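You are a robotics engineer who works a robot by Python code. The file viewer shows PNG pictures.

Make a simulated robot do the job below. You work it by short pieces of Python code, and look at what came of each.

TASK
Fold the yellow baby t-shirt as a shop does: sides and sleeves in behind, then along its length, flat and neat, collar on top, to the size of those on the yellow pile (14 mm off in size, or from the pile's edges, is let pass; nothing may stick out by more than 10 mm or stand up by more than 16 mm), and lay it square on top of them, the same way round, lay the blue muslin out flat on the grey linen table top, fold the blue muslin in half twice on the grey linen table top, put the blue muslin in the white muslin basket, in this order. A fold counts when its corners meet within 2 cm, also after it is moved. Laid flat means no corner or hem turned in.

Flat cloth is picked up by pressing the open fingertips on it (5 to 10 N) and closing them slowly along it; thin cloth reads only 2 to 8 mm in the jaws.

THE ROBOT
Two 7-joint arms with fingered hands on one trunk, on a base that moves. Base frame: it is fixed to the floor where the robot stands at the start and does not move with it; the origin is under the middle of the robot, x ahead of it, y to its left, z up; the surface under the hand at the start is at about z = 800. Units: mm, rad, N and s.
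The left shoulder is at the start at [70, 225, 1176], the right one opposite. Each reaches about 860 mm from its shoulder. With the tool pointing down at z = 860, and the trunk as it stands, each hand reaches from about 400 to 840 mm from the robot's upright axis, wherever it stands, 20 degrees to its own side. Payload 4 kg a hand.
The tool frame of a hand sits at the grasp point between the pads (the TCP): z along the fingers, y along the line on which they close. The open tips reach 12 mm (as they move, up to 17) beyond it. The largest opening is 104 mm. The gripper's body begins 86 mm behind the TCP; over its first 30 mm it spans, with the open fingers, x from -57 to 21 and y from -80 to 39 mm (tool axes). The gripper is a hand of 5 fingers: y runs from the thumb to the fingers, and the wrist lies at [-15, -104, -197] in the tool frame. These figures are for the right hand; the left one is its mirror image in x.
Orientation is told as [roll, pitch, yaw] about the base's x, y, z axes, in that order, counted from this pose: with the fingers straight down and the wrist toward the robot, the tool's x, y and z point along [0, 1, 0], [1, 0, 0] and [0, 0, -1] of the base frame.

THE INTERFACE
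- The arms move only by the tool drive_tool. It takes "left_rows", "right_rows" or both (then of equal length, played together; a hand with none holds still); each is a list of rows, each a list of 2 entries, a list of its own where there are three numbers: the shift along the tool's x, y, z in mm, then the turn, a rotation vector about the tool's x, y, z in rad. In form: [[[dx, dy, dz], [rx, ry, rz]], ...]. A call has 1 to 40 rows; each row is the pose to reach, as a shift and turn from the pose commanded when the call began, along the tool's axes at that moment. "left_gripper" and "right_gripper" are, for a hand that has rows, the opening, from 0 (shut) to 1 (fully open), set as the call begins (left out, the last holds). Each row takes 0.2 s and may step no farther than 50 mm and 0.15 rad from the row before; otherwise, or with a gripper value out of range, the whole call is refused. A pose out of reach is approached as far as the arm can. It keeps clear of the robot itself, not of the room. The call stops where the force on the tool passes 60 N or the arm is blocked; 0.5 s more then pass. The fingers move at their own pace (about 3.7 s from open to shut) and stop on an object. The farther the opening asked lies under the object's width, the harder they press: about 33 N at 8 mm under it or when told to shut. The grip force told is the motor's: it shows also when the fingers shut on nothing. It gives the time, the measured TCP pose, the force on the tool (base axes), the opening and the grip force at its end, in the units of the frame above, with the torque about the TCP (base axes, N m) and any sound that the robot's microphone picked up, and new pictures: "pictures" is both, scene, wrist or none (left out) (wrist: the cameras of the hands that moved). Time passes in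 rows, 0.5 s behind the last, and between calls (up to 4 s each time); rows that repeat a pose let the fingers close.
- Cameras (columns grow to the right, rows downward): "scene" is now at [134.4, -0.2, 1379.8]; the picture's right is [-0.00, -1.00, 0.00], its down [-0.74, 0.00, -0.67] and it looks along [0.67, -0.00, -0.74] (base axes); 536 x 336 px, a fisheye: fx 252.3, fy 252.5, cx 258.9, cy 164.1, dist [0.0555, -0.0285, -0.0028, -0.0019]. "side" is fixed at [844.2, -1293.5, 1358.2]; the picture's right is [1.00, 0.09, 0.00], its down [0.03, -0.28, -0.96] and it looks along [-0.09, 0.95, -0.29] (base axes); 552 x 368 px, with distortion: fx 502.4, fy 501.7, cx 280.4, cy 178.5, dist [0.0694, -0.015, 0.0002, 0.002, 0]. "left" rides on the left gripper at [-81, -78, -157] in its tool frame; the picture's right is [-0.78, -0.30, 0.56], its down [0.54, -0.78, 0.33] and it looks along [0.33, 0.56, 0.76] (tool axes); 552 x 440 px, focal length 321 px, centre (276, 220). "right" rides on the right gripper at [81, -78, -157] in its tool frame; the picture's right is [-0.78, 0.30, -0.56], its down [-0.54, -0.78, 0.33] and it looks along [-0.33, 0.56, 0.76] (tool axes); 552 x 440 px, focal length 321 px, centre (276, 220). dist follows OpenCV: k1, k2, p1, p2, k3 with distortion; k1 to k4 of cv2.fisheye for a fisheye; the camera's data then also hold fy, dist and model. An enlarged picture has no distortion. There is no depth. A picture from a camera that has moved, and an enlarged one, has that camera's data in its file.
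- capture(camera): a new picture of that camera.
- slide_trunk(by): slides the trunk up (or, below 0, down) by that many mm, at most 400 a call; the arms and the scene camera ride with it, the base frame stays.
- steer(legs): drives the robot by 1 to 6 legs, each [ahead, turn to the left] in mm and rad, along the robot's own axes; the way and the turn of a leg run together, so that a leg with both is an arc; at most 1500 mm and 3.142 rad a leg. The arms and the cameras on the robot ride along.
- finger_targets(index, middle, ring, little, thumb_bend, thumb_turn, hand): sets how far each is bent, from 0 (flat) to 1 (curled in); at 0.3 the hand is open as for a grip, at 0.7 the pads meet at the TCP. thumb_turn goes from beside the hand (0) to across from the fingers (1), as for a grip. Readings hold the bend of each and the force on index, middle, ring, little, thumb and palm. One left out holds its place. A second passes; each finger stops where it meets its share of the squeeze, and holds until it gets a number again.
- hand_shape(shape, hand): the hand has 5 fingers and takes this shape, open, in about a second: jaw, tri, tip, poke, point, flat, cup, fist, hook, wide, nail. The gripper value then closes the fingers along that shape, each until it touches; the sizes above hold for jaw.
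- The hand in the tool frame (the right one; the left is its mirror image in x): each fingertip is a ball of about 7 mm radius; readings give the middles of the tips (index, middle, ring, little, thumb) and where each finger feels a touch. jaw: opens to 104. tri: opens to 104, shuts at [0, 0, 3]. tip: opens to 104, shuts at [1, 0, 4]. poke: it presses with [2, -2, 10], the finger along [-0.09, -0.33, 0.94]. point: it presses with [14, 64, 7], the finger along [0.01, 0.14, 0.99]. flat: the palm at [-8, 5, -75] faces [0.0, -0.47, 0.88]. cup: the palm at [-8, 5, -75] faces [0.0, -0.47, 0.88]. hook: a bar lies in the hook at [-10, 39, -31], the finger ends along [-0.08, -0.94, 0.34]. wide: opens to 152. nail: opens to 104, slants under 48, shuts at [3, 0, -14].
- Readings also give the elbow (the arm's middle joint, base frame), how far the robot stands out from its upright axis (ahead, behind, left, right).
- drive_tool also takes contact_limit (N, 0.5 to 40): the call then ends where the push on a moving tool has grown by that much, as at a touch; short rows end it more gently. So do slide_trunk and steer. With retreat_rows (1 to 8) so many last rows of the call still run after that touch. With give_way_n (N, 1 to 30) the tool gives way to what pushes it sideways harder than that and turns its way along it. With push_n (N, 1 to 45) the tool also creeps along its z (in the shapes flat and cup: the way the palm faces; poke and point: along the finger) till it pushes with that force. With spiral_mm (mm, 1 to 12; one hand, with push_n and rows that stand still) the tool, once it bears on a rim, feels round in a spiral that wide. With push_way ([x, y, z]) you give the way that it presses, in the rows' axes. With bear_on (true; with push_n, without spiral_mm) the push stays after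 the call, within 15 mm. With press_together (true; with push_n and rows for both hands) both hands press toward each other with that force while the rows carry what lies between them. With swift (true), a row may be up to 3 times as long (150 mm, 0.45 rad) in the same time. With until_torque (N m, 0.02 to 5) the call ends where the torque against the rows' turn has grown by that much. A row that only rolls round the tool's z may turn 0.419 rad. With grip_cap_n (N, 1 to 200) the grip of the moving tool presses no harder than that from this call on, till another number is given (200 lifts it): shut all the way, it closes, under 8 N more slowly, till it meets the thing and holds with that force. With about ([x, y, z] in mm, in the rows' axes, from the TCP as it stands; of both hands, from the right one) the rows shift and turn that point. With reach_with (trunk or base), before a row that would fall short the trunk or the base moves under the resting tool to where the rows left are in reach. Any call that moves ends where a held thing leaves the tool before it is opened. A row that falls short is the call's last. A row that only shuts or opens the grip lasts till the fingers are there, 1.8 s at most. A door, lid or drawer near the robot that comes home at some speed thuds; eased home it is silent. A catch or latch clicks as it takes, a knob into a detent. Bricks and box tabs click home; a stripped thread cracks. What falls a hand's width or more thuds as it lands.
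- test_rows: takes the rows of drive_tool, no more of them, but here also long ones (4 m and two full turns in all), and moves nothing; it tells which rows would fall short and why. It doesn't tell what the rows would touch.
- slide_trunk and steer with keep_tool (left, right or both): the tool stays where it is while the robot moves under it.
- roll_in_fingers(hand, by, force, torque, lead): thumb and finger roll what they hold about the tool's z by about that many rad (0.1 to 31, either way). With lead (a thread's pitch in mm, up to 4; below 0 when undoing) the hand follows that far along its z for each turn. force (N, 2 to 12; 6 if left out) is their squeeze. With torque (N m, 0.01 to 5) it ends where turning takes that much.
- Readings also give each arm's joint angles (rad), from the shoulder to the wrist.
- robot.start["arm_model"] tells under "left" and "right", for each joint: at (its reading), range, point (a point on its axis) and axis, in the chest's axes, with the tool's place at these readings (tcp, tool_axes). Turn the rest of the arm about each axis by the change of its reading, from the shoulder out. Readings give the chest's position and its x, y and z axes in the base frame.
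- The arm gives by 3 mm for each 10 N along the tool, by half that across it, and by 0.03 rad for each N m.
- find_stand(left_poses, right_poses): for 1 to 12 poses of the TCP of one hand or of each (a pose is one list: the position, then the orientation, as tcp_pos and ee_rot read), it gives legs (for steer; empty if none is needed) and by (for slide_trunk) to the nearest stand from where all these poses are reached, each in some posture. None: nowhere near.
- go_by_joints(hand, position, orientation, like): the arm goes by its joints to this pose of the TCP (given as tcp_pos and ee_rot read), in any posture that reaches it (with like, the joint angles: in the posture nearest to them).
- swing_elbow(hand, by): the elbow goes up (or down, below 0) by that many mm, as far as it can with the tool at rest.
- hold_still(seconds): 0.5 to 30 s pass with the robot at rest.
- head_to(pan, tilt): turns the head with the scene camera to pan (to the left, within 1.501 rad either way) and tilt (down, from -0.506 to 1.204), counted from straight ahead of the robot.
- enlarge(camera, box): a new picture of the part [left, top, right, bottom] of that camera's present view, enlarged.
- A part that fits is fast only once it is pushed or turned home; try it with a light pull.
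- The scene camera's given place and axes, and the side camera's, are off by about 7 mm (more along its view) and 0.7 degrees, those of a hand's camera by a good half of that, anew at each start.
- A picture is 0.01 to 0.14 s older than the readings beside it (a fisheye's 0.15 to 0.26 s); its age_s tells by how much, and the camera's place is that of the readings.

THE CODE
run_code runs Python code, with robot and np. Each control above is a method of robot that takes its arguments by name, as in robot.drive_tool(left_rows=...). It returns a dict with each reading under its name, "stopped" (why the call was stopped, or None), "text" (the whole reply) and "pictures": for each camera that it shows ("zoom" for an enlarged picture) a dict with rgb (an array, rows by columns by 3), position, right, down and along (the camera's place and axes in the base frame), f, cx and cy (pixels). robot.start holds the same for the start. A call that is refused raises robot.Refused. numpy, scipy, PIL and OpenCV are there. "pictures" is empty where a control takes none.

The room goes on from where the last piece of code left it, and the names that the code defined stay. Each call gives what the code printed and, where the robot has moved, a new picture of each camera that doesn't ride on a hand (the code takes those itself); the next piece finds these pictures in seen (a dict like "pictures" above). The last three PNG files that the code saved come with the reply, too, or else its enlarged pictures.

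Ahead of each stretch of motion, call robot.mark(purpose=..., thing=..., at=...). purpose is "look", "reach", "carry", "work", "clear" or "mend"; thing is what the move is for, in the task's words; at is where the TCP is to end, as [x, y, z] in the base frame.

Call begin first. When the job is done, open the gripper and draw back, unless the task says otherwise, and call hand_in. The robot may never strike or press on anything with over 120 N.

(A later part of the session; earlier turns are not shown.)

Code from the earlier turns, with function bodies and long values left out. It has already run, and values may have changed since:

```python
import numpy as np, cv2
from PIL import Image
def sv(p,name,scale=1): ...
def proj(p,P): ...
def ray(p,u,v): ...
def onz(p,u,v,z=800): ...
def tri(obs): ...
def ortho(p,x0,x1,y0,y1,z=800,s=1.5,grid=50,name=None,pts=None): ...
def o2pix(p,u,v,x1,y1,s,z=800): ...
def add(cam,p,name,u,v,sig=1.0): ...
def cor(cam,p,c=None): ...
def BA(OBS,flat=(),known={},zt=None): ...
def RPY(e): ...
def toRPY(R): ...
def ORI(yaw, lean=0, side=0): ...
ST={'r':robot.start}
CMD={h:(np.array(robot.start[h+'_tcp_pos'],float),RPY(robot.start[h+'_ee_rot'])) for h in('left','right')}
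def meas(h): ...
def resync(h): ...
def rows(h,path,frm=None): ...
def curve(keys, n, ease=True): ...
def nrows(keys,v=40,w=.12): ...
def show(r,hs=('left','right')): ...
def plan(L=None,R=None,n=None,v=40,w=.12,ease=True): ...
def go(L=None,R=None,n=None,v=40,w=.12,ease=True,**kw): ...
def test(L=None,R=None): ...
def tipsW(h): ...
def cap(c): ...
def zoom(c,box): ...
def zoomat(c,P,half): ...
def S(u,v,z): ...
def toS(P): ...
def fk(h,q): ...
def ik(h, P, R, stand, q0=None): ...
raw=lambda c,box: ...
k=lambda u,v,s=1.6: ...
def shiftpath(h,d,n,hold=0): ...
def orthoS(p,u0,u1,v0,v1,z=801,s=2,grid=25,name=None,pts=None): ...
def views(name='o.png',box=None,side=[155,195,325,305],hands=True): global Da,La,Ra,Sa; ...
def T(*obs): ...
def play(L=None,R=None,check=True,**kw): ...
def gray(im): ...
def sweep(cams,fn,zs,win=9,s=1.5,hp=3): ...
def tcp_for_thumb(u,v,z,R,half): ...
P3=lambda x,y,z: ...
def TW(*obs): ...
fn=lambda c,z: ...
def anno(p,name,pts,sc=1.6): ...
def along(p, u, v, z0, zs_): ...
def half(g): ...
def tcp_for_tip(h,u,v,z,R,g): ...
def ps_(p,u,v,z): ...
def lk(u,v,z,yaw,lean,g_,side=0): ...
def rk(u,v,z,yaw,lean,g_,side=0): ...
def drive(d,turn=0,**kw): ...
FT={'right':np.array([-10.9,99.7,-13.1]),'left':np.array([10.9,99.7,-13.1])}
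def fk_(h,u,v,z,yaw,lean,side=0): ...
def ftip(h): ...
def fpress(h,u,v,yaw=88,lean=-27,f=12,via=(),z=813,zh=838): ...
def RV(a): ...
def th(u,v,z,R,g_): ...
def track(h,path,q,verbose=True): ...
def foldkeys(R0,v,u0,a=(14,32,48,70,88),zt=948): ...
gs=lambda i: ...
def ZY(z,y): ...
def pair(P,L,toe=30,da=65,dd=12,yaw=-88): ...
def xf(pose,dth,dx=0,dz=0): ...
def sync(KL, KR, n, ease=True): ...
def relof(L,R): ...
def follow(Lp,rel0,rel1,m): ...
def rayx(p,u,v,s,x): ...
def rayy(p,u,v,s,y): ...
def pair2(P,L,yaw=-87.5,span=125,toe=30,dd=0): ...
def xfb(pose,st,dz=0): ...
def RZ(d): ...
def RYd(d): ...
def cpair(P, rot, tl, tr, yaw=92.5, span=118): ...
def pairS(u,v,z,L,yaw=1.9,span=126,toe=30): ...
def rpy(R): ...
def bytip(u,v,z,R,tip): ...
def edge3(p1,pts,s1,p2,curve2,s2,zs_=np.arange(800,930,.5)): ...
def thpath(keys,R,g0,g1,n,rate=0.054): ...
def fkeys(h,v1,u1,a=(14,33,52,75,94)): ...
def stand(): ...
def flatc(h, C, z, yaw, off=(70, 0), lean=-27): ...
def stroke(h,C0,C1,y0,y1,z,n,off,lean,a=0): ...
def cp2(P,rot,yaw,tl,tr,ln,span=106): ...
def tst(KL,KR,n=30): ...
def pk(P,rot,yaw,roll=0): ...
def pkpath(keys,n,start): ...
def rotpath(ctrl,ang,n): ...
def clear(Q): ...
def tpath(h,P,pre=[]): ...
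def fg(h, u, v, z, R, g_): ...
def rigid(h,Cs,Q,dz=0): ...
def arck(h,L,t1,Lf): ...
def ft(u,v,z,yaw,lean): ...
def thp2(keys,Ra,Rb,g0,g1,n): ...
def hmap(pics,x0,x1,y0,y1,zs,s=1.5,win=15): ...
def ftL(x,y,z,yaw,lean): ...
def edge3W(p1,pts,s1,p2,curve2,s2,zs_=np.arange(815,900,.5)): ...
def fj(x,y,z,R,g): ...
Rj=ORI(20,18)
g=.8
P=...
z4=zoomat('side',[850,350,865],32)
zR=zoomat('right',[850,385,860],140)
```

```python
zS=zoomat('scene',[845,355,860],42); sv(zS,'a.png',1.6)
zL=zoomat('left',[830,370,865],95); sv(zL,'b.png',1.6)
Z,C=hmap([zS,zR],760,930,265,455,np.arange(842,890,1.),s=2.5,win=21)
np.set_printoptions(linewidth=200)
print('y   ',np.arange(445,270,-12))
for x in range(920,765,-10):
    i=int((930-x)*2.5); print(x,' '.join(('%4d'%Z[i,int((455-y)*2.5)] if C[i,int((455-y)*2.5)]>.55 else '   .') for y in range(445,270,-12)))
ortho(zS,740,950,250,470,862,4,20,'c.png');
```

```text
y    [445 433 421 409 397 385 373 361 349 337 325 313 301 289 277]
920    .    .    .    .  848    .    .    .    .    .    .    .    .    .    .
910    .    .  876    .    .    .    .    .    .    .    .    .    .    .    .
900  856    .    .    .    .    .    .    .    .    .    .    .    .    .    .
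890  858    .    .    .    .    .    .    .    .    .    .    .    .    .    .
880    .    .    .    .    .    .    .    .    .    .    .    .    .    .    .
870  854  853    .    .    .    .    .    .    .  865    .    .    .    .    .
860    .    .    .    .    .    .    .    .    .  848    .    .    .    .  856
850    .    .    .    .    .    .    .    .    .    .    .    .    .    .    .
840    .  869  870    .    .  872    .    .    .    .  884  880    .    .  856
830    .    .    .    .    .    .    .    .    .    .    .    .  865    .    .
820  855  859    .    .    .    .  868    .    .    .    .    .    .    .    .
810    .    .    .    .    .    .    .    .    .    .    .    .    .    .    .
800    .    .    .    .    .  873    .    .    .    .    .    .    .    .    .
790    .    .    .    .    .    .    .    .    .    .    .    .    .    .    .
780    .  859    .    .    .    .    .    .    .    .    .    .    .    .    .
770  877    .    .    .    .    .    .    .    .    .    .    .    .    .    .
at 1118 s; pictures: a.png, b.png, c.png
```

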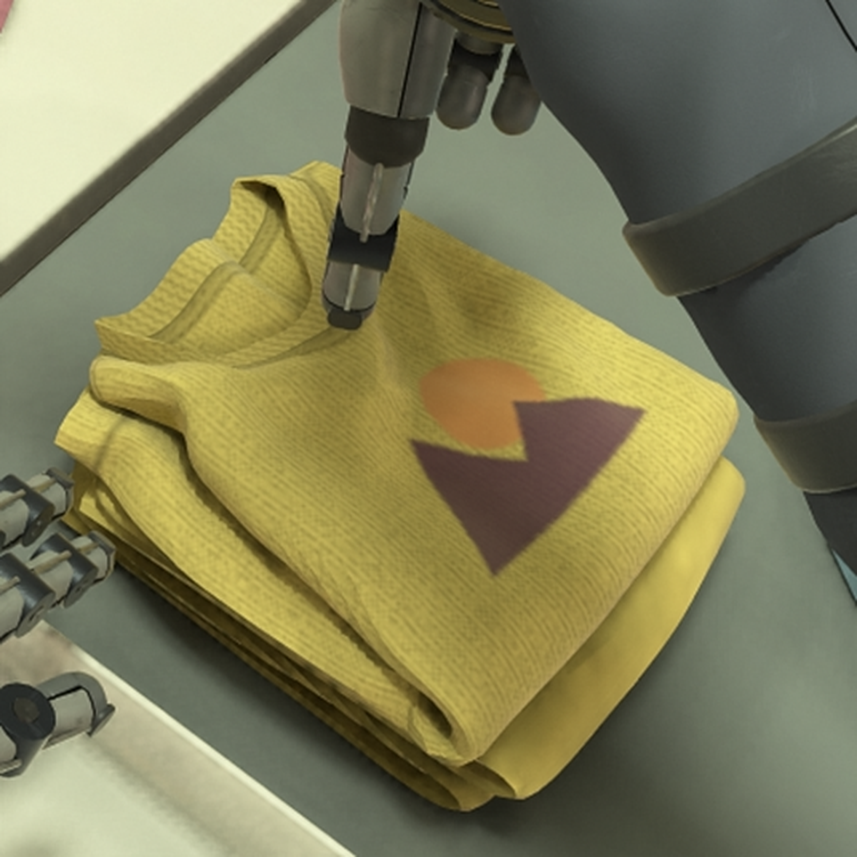

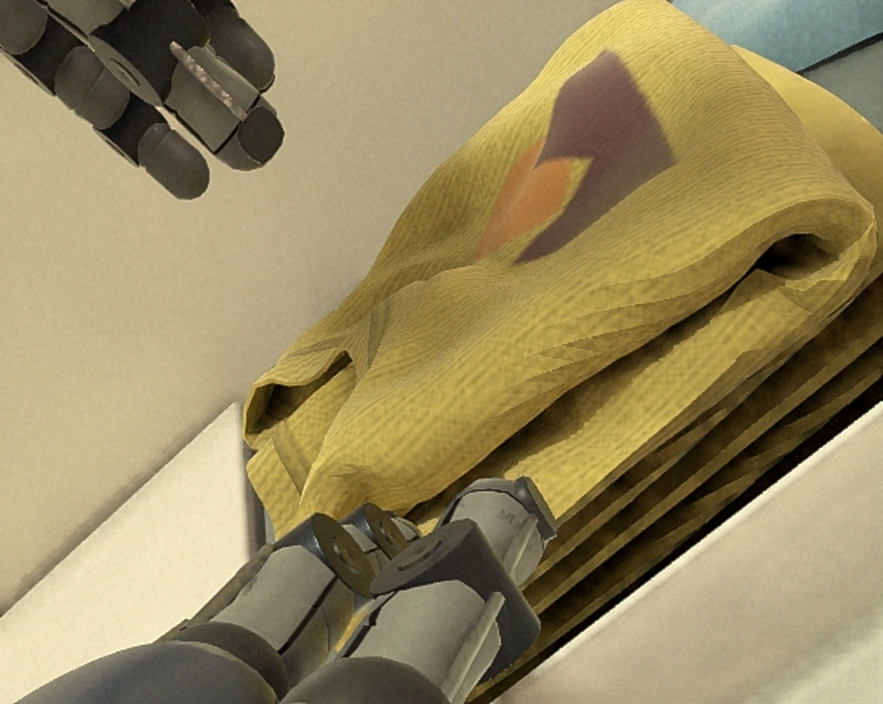

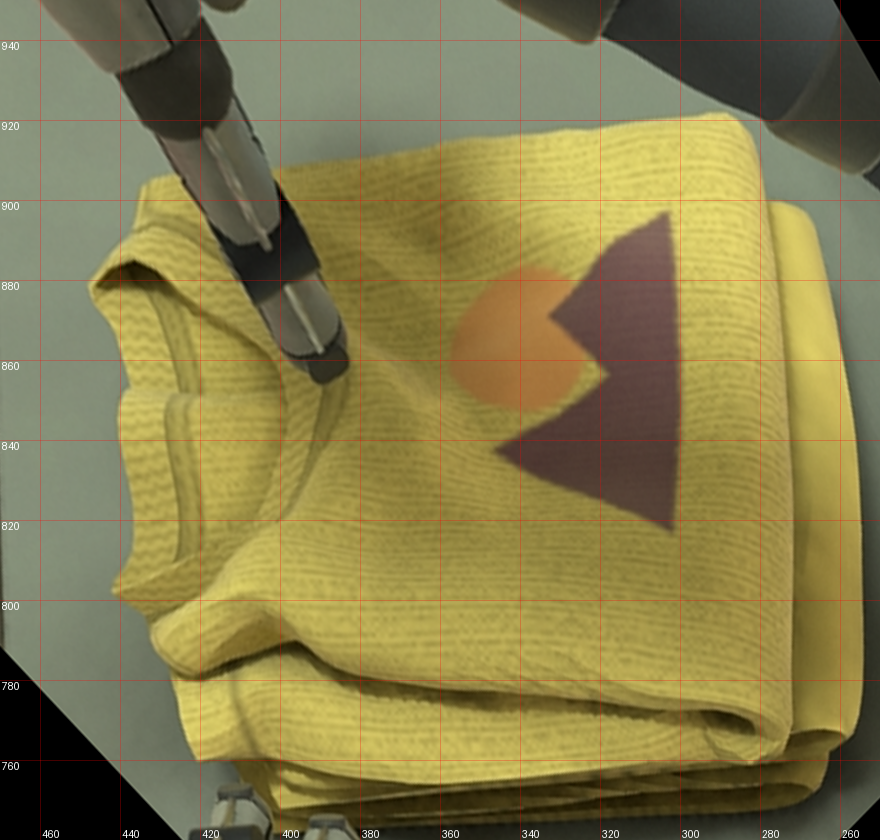

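```python
def ftR(x,y,z,yaw,lean): R=ORI(yaw,lean); return (np.array([x,y,z],float)-R@FT['right'],R)
K=[CMD['right'],ftR(885,415,935,55,-12),ftR(850,424,900,82,-27),ftR(850,424,880,82,-27)]
P=curve(K,18)
print(tpath('right',P+[ftR(850,424,858,82,-27),ftR(850,412,858,82,-27)]))
p,R=ftR(850,424,858,82,-27)
for n_,t in (('cam',[81,-78,-157]),('wrist',[-15,-104,-197]),('palm',[-8,5,-75])): print(n_,(p+R@t).round(0))
tl=np.array(ST['r']['left_fingertips'])*[-1,1,1]; print((p+tl@R.T).round(0))
print(ST['r']['right_elbow'], ST['r']['left_elbow'])
```

```text
['every row is in reach']
cam [728. 213. 896.]
wrist [818. 159. 920.]
palm [832. 311. 861.]
[[828. 417. 857.]
 [851. 425. 857.]
 [871. 414. 858.]
 [889. 384. 859.]
 [792. 375. 858.]]
[758.0, 73.0, 1005.0] [273.9, 590.0, 1104.0]
at 1118 s; pictures: scene, side
```

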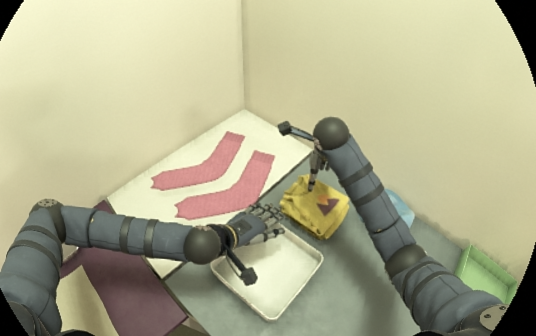

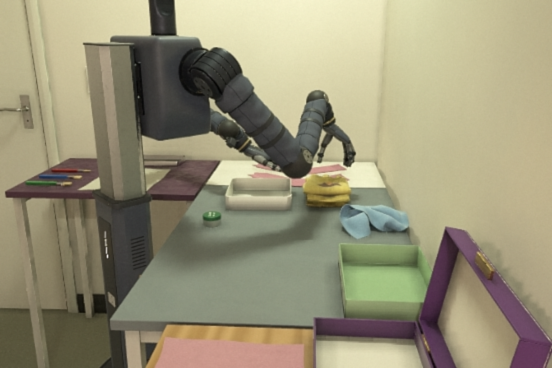

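```python
K=[CMD['right'],ftR(890,425,938,55,-12),ftR(851,426,905,86,-27),ftR(851,426,888,86,-27)]
P=curve(K,18)
robot.mark(purpose='work',thing='yellow baby t-shirt',at=P[-1][0].round().tolist())
r=robot.hand_shape(shape='flat',hand='right'); ST['r']=r
r=play(R=P); print(r['right_elbow']); print(tipsW('right').round(0))
z4=zoomat('side',[850,350,865],40); sv(z4,'c.png',1.6)
zR=zoomat('right',[820,340,860],140); sv(zR,'b.png',1.6)
zS=zoomat('scene',[845,335,860],50); sv(zS,'a.png',1.6)
```

```text
t 1122.9 stopped None
  right [835.5, 342.5, 821.9] [-0.   -0.47  1.5 ] F [1.0, -0.7, -0.3] w 95.9 g 0.0 ff [0.1, 0.0, 0.0, 0.1, 0.0, 0.0]
[807.0, -127.0, 1067.0]
[[829. 417. 887.]
 [852. 428. 886.]
 [873. 417. 888.]
 [894. 390. 889.]
 [796. 375. 889.]]
at 1123 s; pictures: scene, side, c.png, b.png, a.png
```

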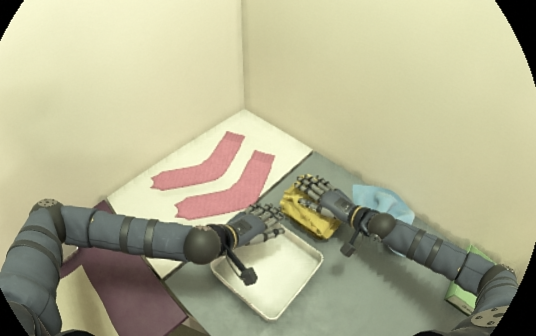

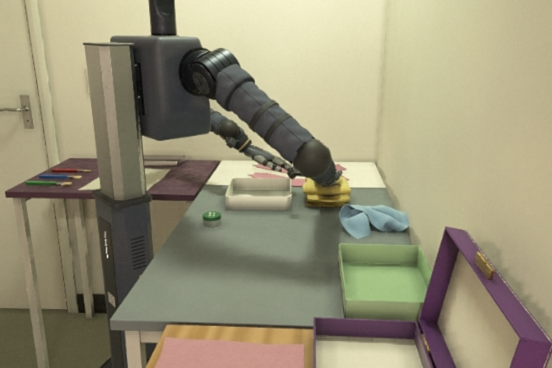

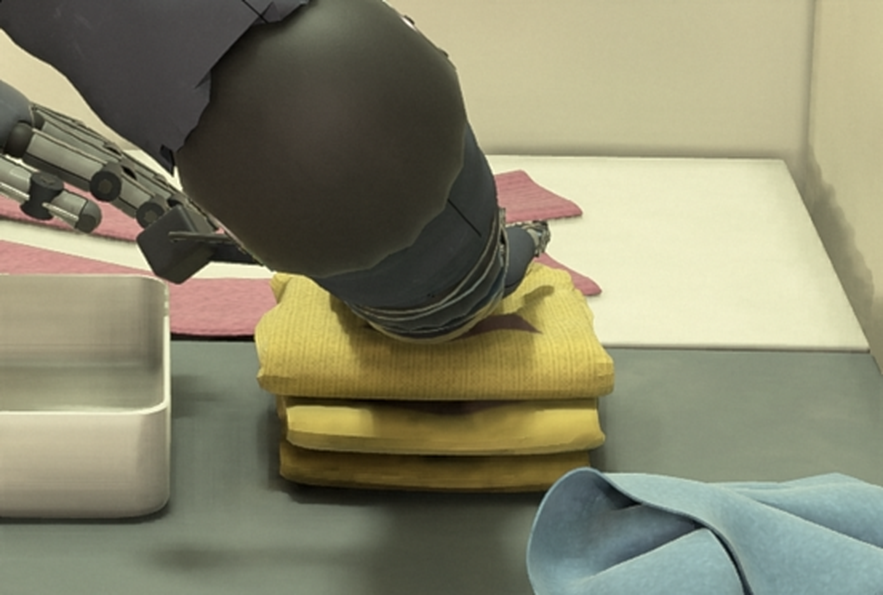

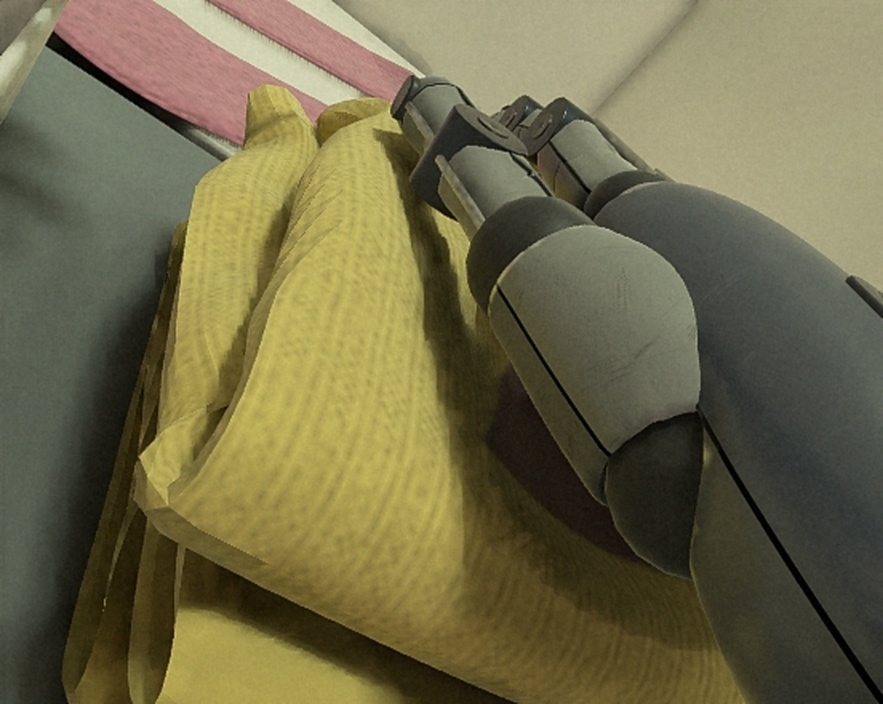

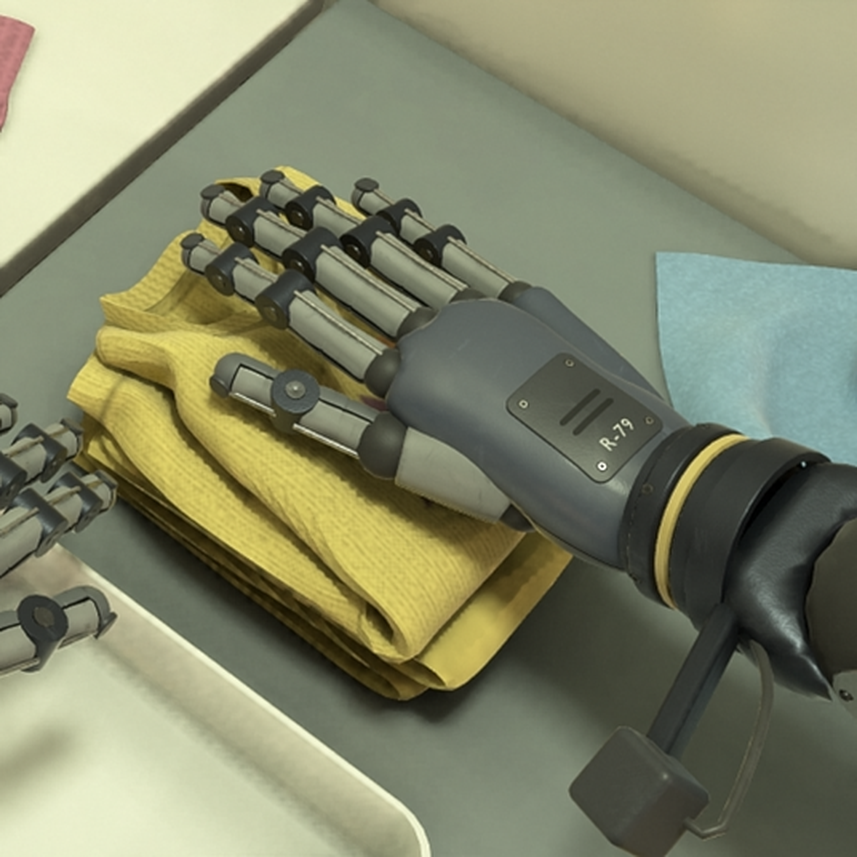

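```python
P=[ftR(850,426,z,86,-27) for z in (882,876,870,865,861,858,856,854)]
robot.mark(purpose='work',thing='yellow baby t-shirt',at=P[-1][0].round().tolist())
r=play(R=P,contact_limit=6); print(tipsW('right').round(0))
zR=zoomat('right',[810,330,855],140); sv(zR,'b.png',1.6)
zS0=zoomat('scene',[845,345,860],44); sv(zS0,'a.png',1.6)
zL0=zoomat('left',[820,350,855],95); sv(zL0,'c.png',1.6)
```

```text
t 1125.4 stopped stopped in row 8 (right hand): the force on the tool changed by as much as was asked; the commanded pose now lies on the row's line, as far along as the tool got
  right [832.6, 343.0, 792.9] [ 0.   -0.47  1.5 ] F [1.0, -2.2, 3.2] w 0.0 g 0.1 ff [0.0, 0.1, 0.1, 0.0, 0.1, 0.1]
[[826. 417. 859.]
 [849. 428. 858.]
 [870. 417. 859.]
 [892. 390. 860.]
 [793. 375. 861.]]
at 1126 s; pictures: scene, side, b.png, a.png, c.png
```

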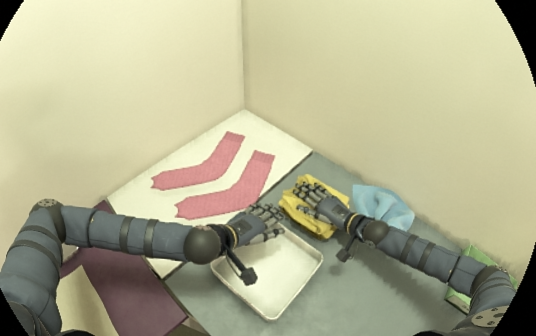

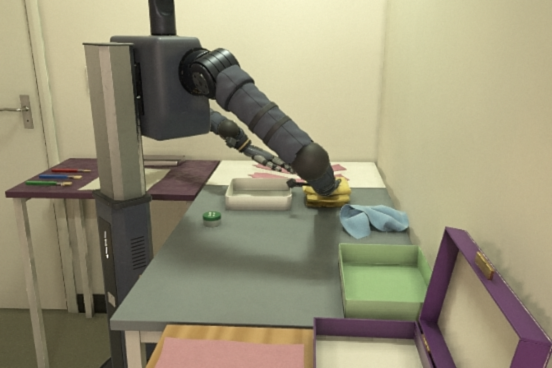

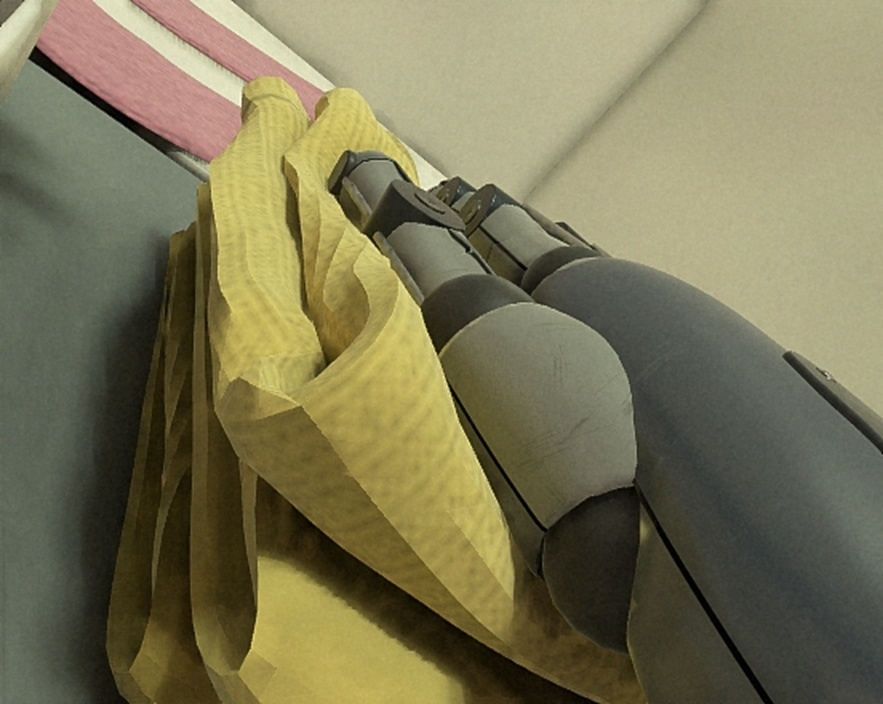

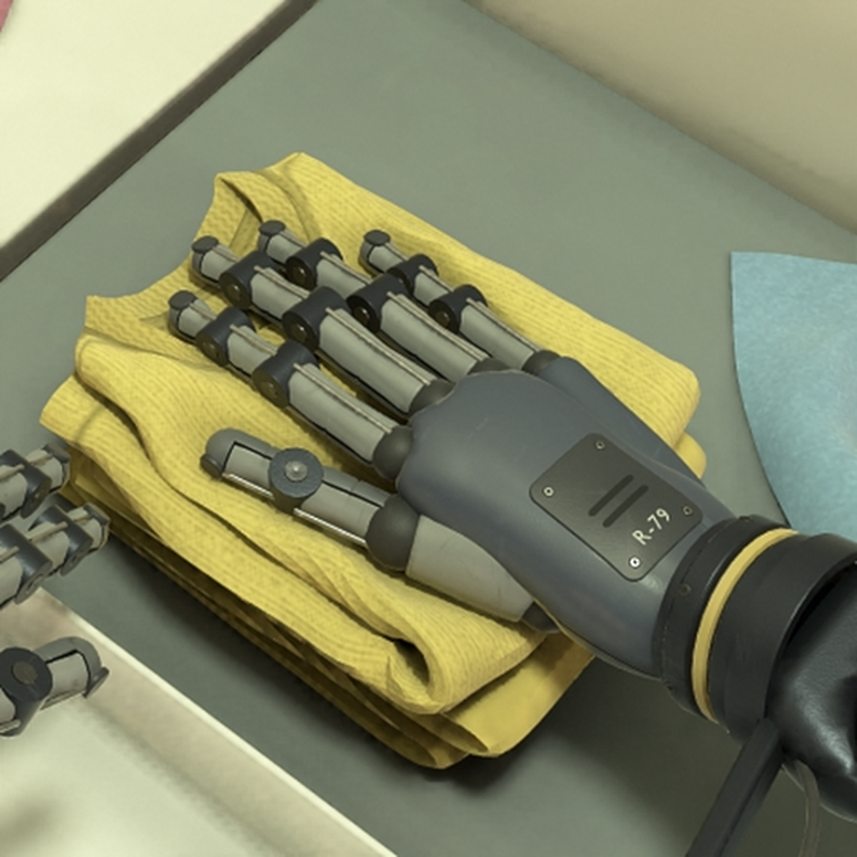

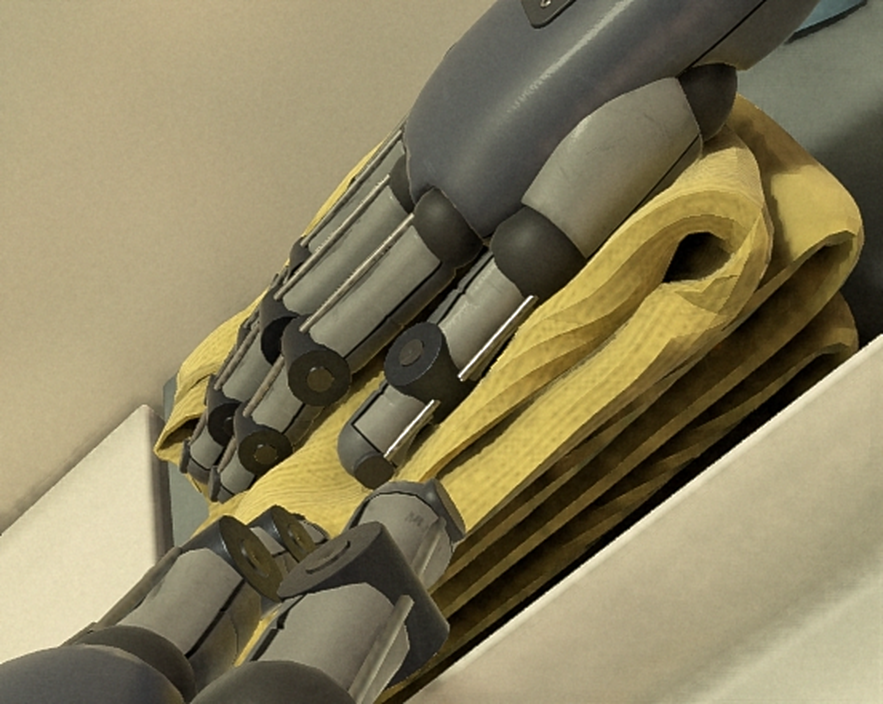

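```python
print(CMD['right'][0].round(1), meas('right')[0])
p,R=CMD['right']; z0=meas('right')[0][2]+1.0
P=[(np.array([p[0]+dx,p[1]+dy,z0]),R) for dx,dy in ((0,0),(.4,-1.5),(1.2,-4.5),(2,-7.5),(2.5,-10))]
robot.mark(purpose='work',thing='yellow baby t-shirt',at=P[-1][0].round().tolist())
r=play(R=P); print(tipsW('right').round(0))
zS1=zoomat('scene',[845,345,860],44); sv(zS1,'a.png',1.6)
zL1=zoomat('left',[820,350,855],95); sv(zL1,'c.png',1.6)
a=ortho(zS0,740,950,240,470,855,4,0); b=ortho(zS1,740,950,240,470,855,4,0)
Image.fromarray(np.stack([a[...,0],b[...,0],b[...,0]],-1)).save('b.png')
```

```text
[832.5 343.6 791.9] [832.6 343.  792.9]
t 1127.8 stopped None
  right [836.3, 332.8, 793.6] [ 0.   -0.47  1.5 ] F [-0.1, 0.2, 3.3] w 95.9 g 0.0 ff [0.0, 0.0, 0.0, 0.0, 0.1, 0.1]
[[830. 407. 859.]
 [853. 418. 858.]
 [874. 407. 859.]
 [895. 380. 861.]
 [797. 365. 861.]]
at 1129 s; pictures: scene, side, a.png, c.png, b.png
```

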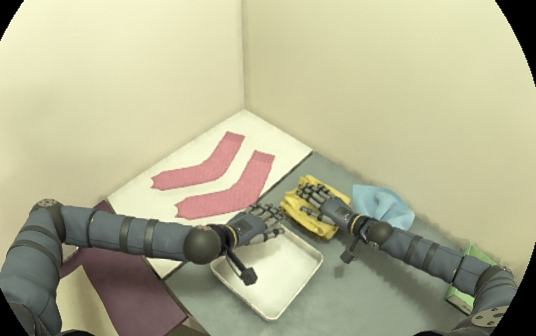

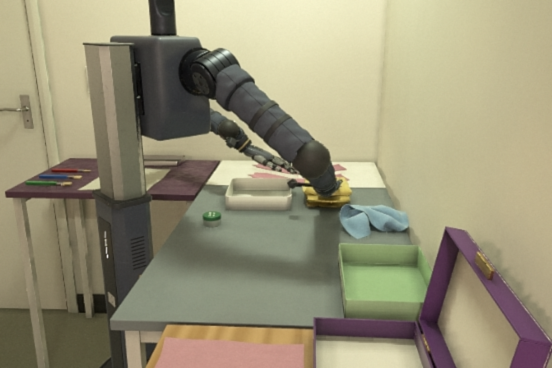

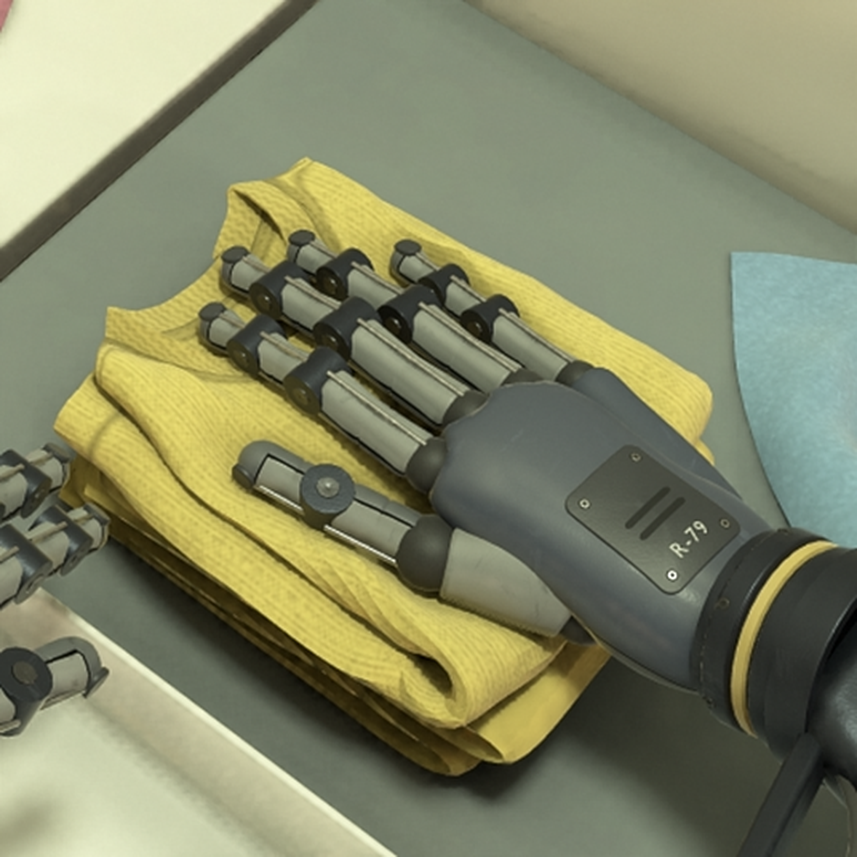

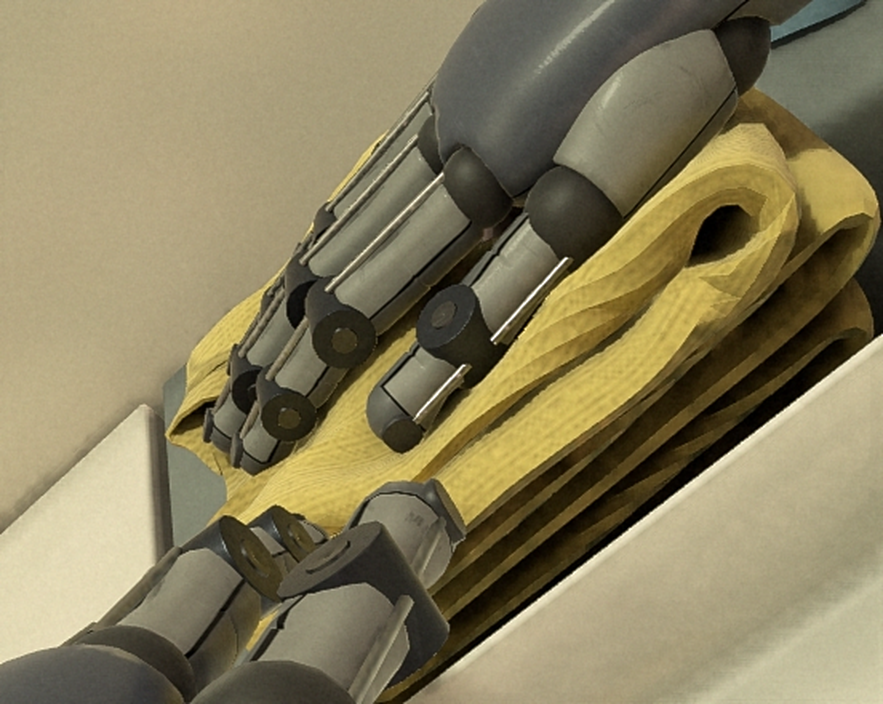

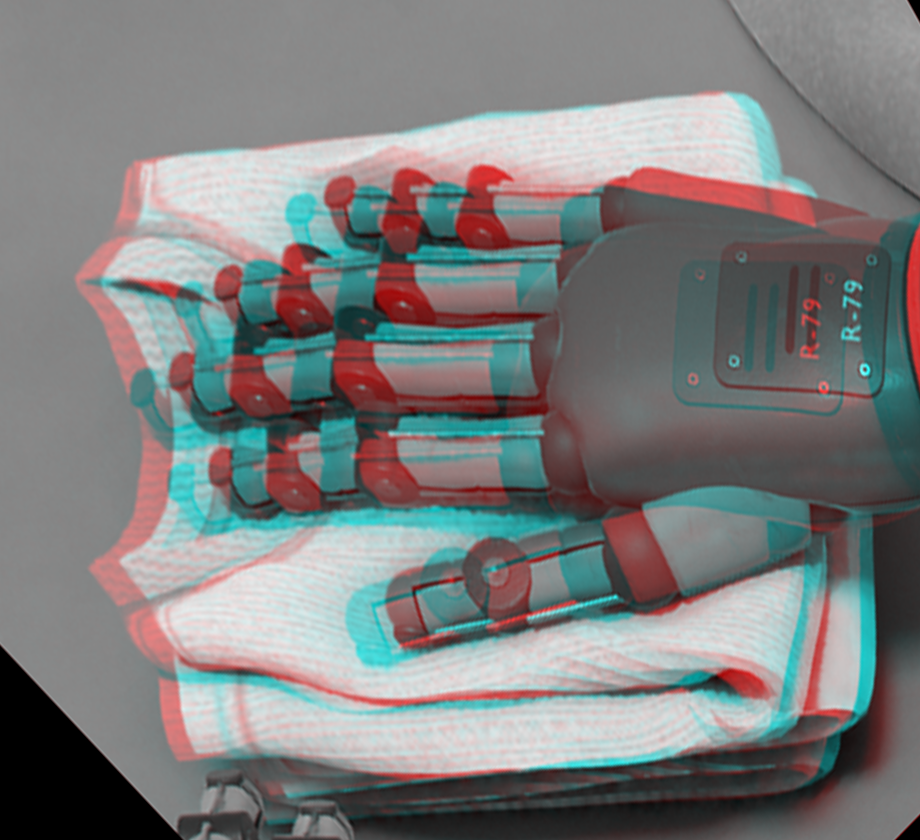

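```python
p,R=CMD['right']; z0=p[2]+3
P=[(np.array([p[0]+dx,p[1]+dy,z0]),R) for dx,dy in ((0,0),(0,-1.5),(.4,-4.5),(.8,-7.5),(1,-9))]
robot.mark(purpose='work',thing='yellow baby t-shirt',at=P[-1][0].round().tolist())
r=play(R=P); print(tipsW('right').round(0))
zS2=zoomat('scene',[845,345,860],44); sv(zS2,'a.png',1.6)
zL2=zoomat('left',[820,350,855],95); sv(zL2,'c.png',1.6)
a=ortho(zS1,740,950,240,470,855,4,0); b=ortho(zS2,740,950,240,470,855,4,0)
Image.fromarray(np.stack([a[...,0],b[...,0],b[...,0]],-1)).save('b.png')
```

```text
t 1130.1 stopped None
  right [837.3, 323.9, 795.8] [ 0.   -0.47  1.5 ] F [0.9, -1.2, 1.3] w 95.9 g 0.1 ff [0.1, 0.0, 0.0, 0.0, 0.1, 0.1]
[[831. 398. 862.]
 [854. 409. 860.]
 [875. 398. 862.]
 [896. 371. 863.]
 [803. 355. 863.]]
at 1130 s; pictures: scene, side, a.png, c.png, b.png
```

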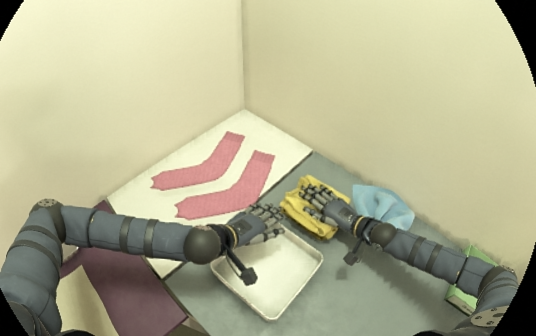

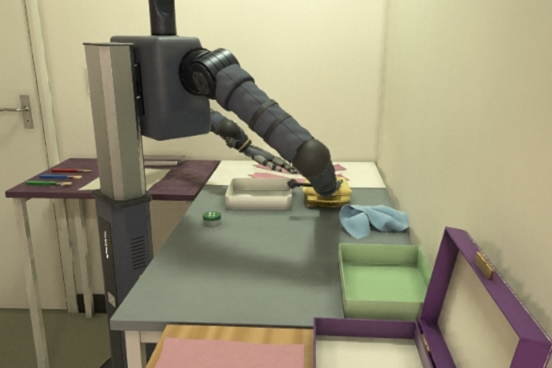

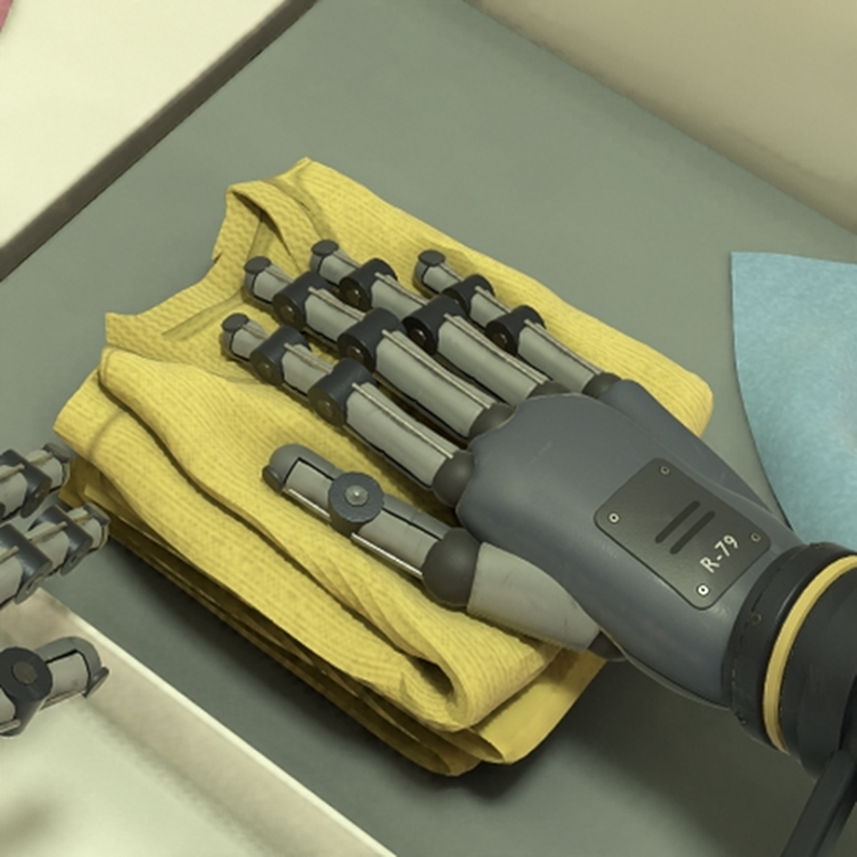

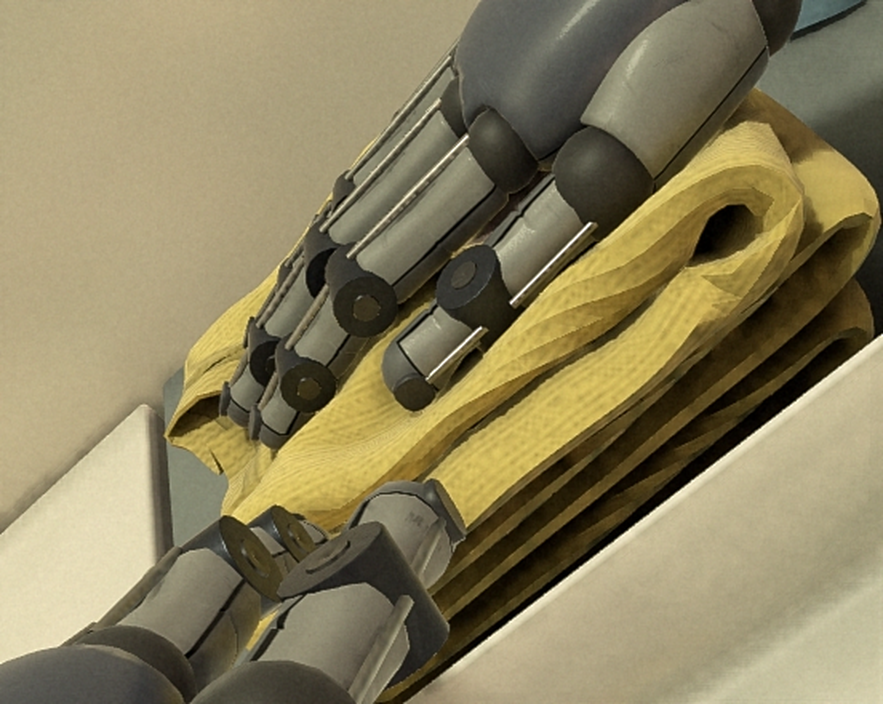

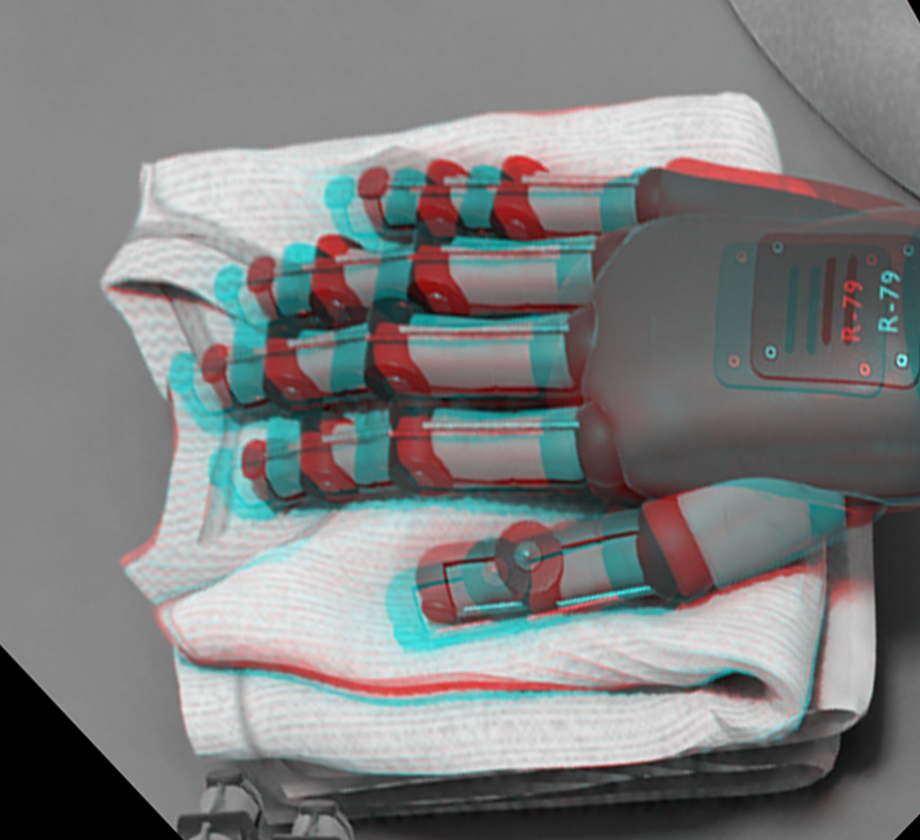

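```python
P=curve([CMD['right'],ftR(854,407,885,86,-26),ftR(852,350,905,86,-17),ftR(850,296,905,88,-10)],11)
robot.mark(purpose='work',thing='yellow baby t-shirt',at=P[-1][0].round().tolist())
r=play(R=P); print(tipsW('right').round(0), r['right_elbow'])
zS=zoomat('scene',[845,345,860],44); sv(zS,'a.png',1.6)
zR=zoomat('right',[830,320,855],130); sv(zR,'b.png',1.6)
ortho(zS,740,950,240,470,855,4,20,'c.png');
```

```text
t 1132.9 stopped None
  right [837.8, 194.8, 866.5] [-0.   -0.17  1.54] F [0.9, 0.0, -1.0] w 95.9 g 0.0 ff [0.0, 0.2, 0.0, 0.0, 0.1, 0.0]
[[829. 285. 908.]
 [852. 295. 903.]
 [873. 286. 907.]
 [895. 261. 916.]
 [798. 244. 922.]] [820.0, -210.0, 1199.0]
at 1133 s; pictures: scene, side, a.png, b.png, c.png
```

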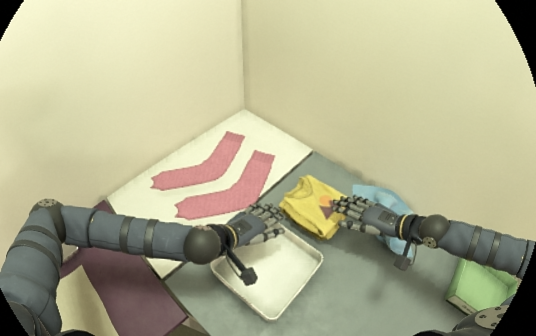

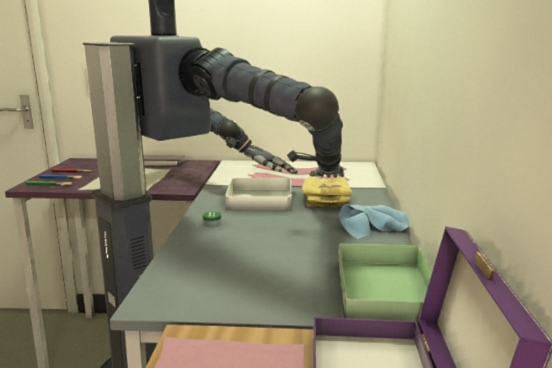

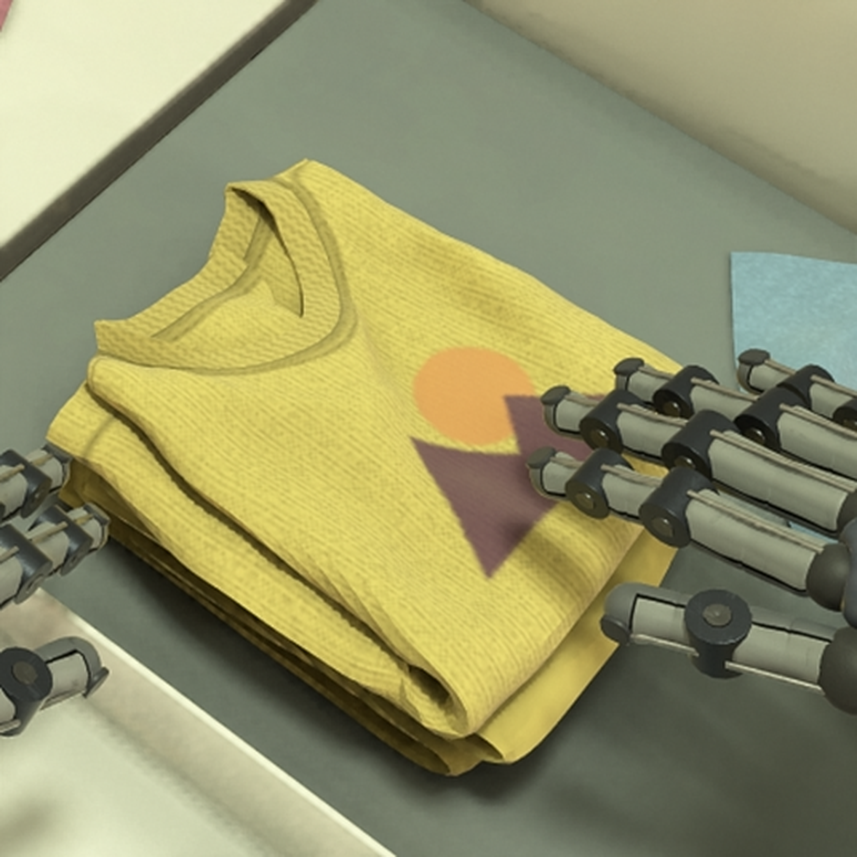

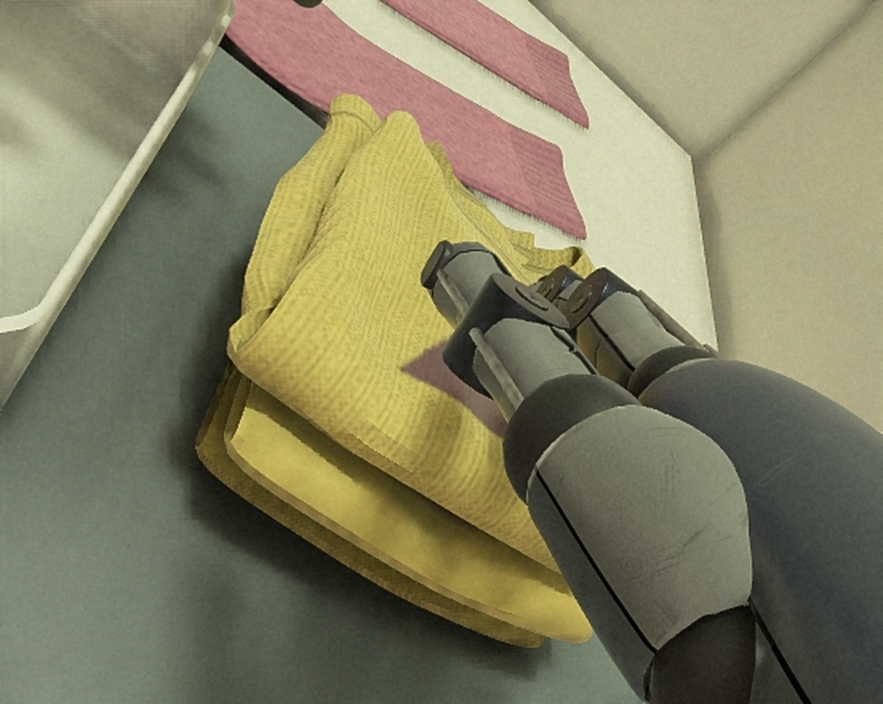

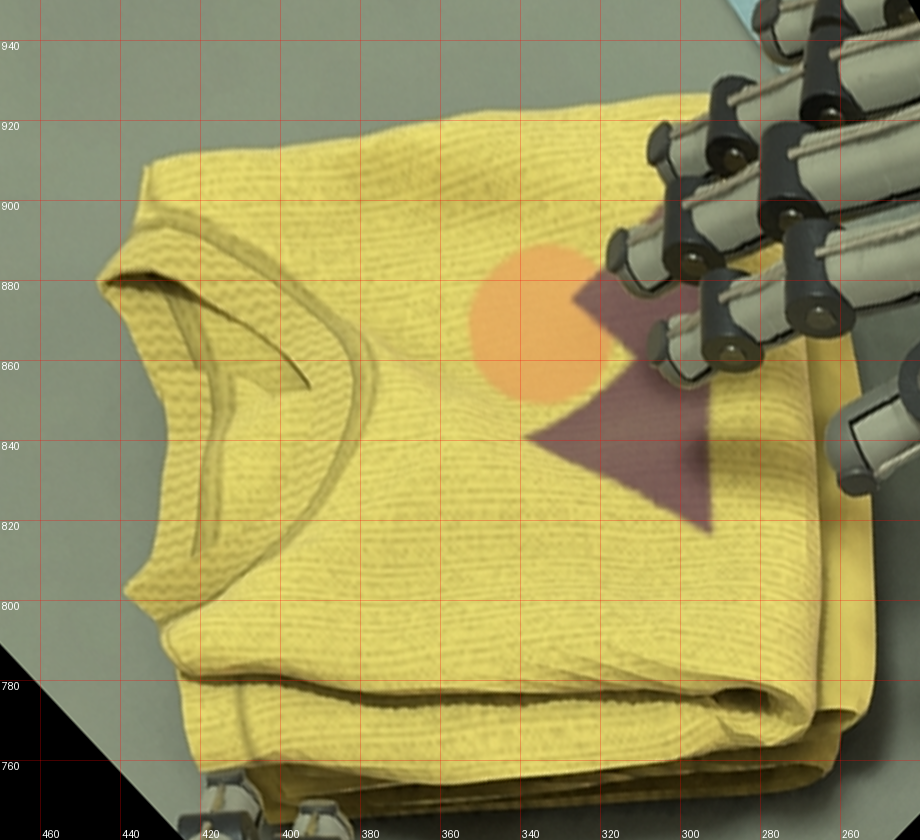

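```python
zR2=zoomat('right',[775,340,845],60); sv(zR2,'a.png',1.6)
zL2=zoomat('left',[775,330,840],75); sv(zL2,'b.png',1.6)
z4=zoomat('side',[850,350,855],30); sv(z4,'c.png',1.6)
print(zR2['position'],zL2['position'])
for x in (765,773,850,925):
    print(x,[((proj(z4,[x,y,850])+.5)*1.6).round(0) for y in (265,350,440)])
```

```text
[ 753.0769531    91.05481174 1007.76775369] [ 533.97357692  294.27931993 1001.28384413]
765 [array([179., 383.]), array([193., 307.]), array([206., 234.])]
773 [array([203., 384.]), array([216., 308.]), array([228., 235.])]
850 [array([438., 392.]), array([440., 315.]), array([441., 241.])]
925 [array([669., 399.]), array([660., 322.]), array([650., 248.])]
at 1133 s; pictures: a.png, b.png, c.png
```

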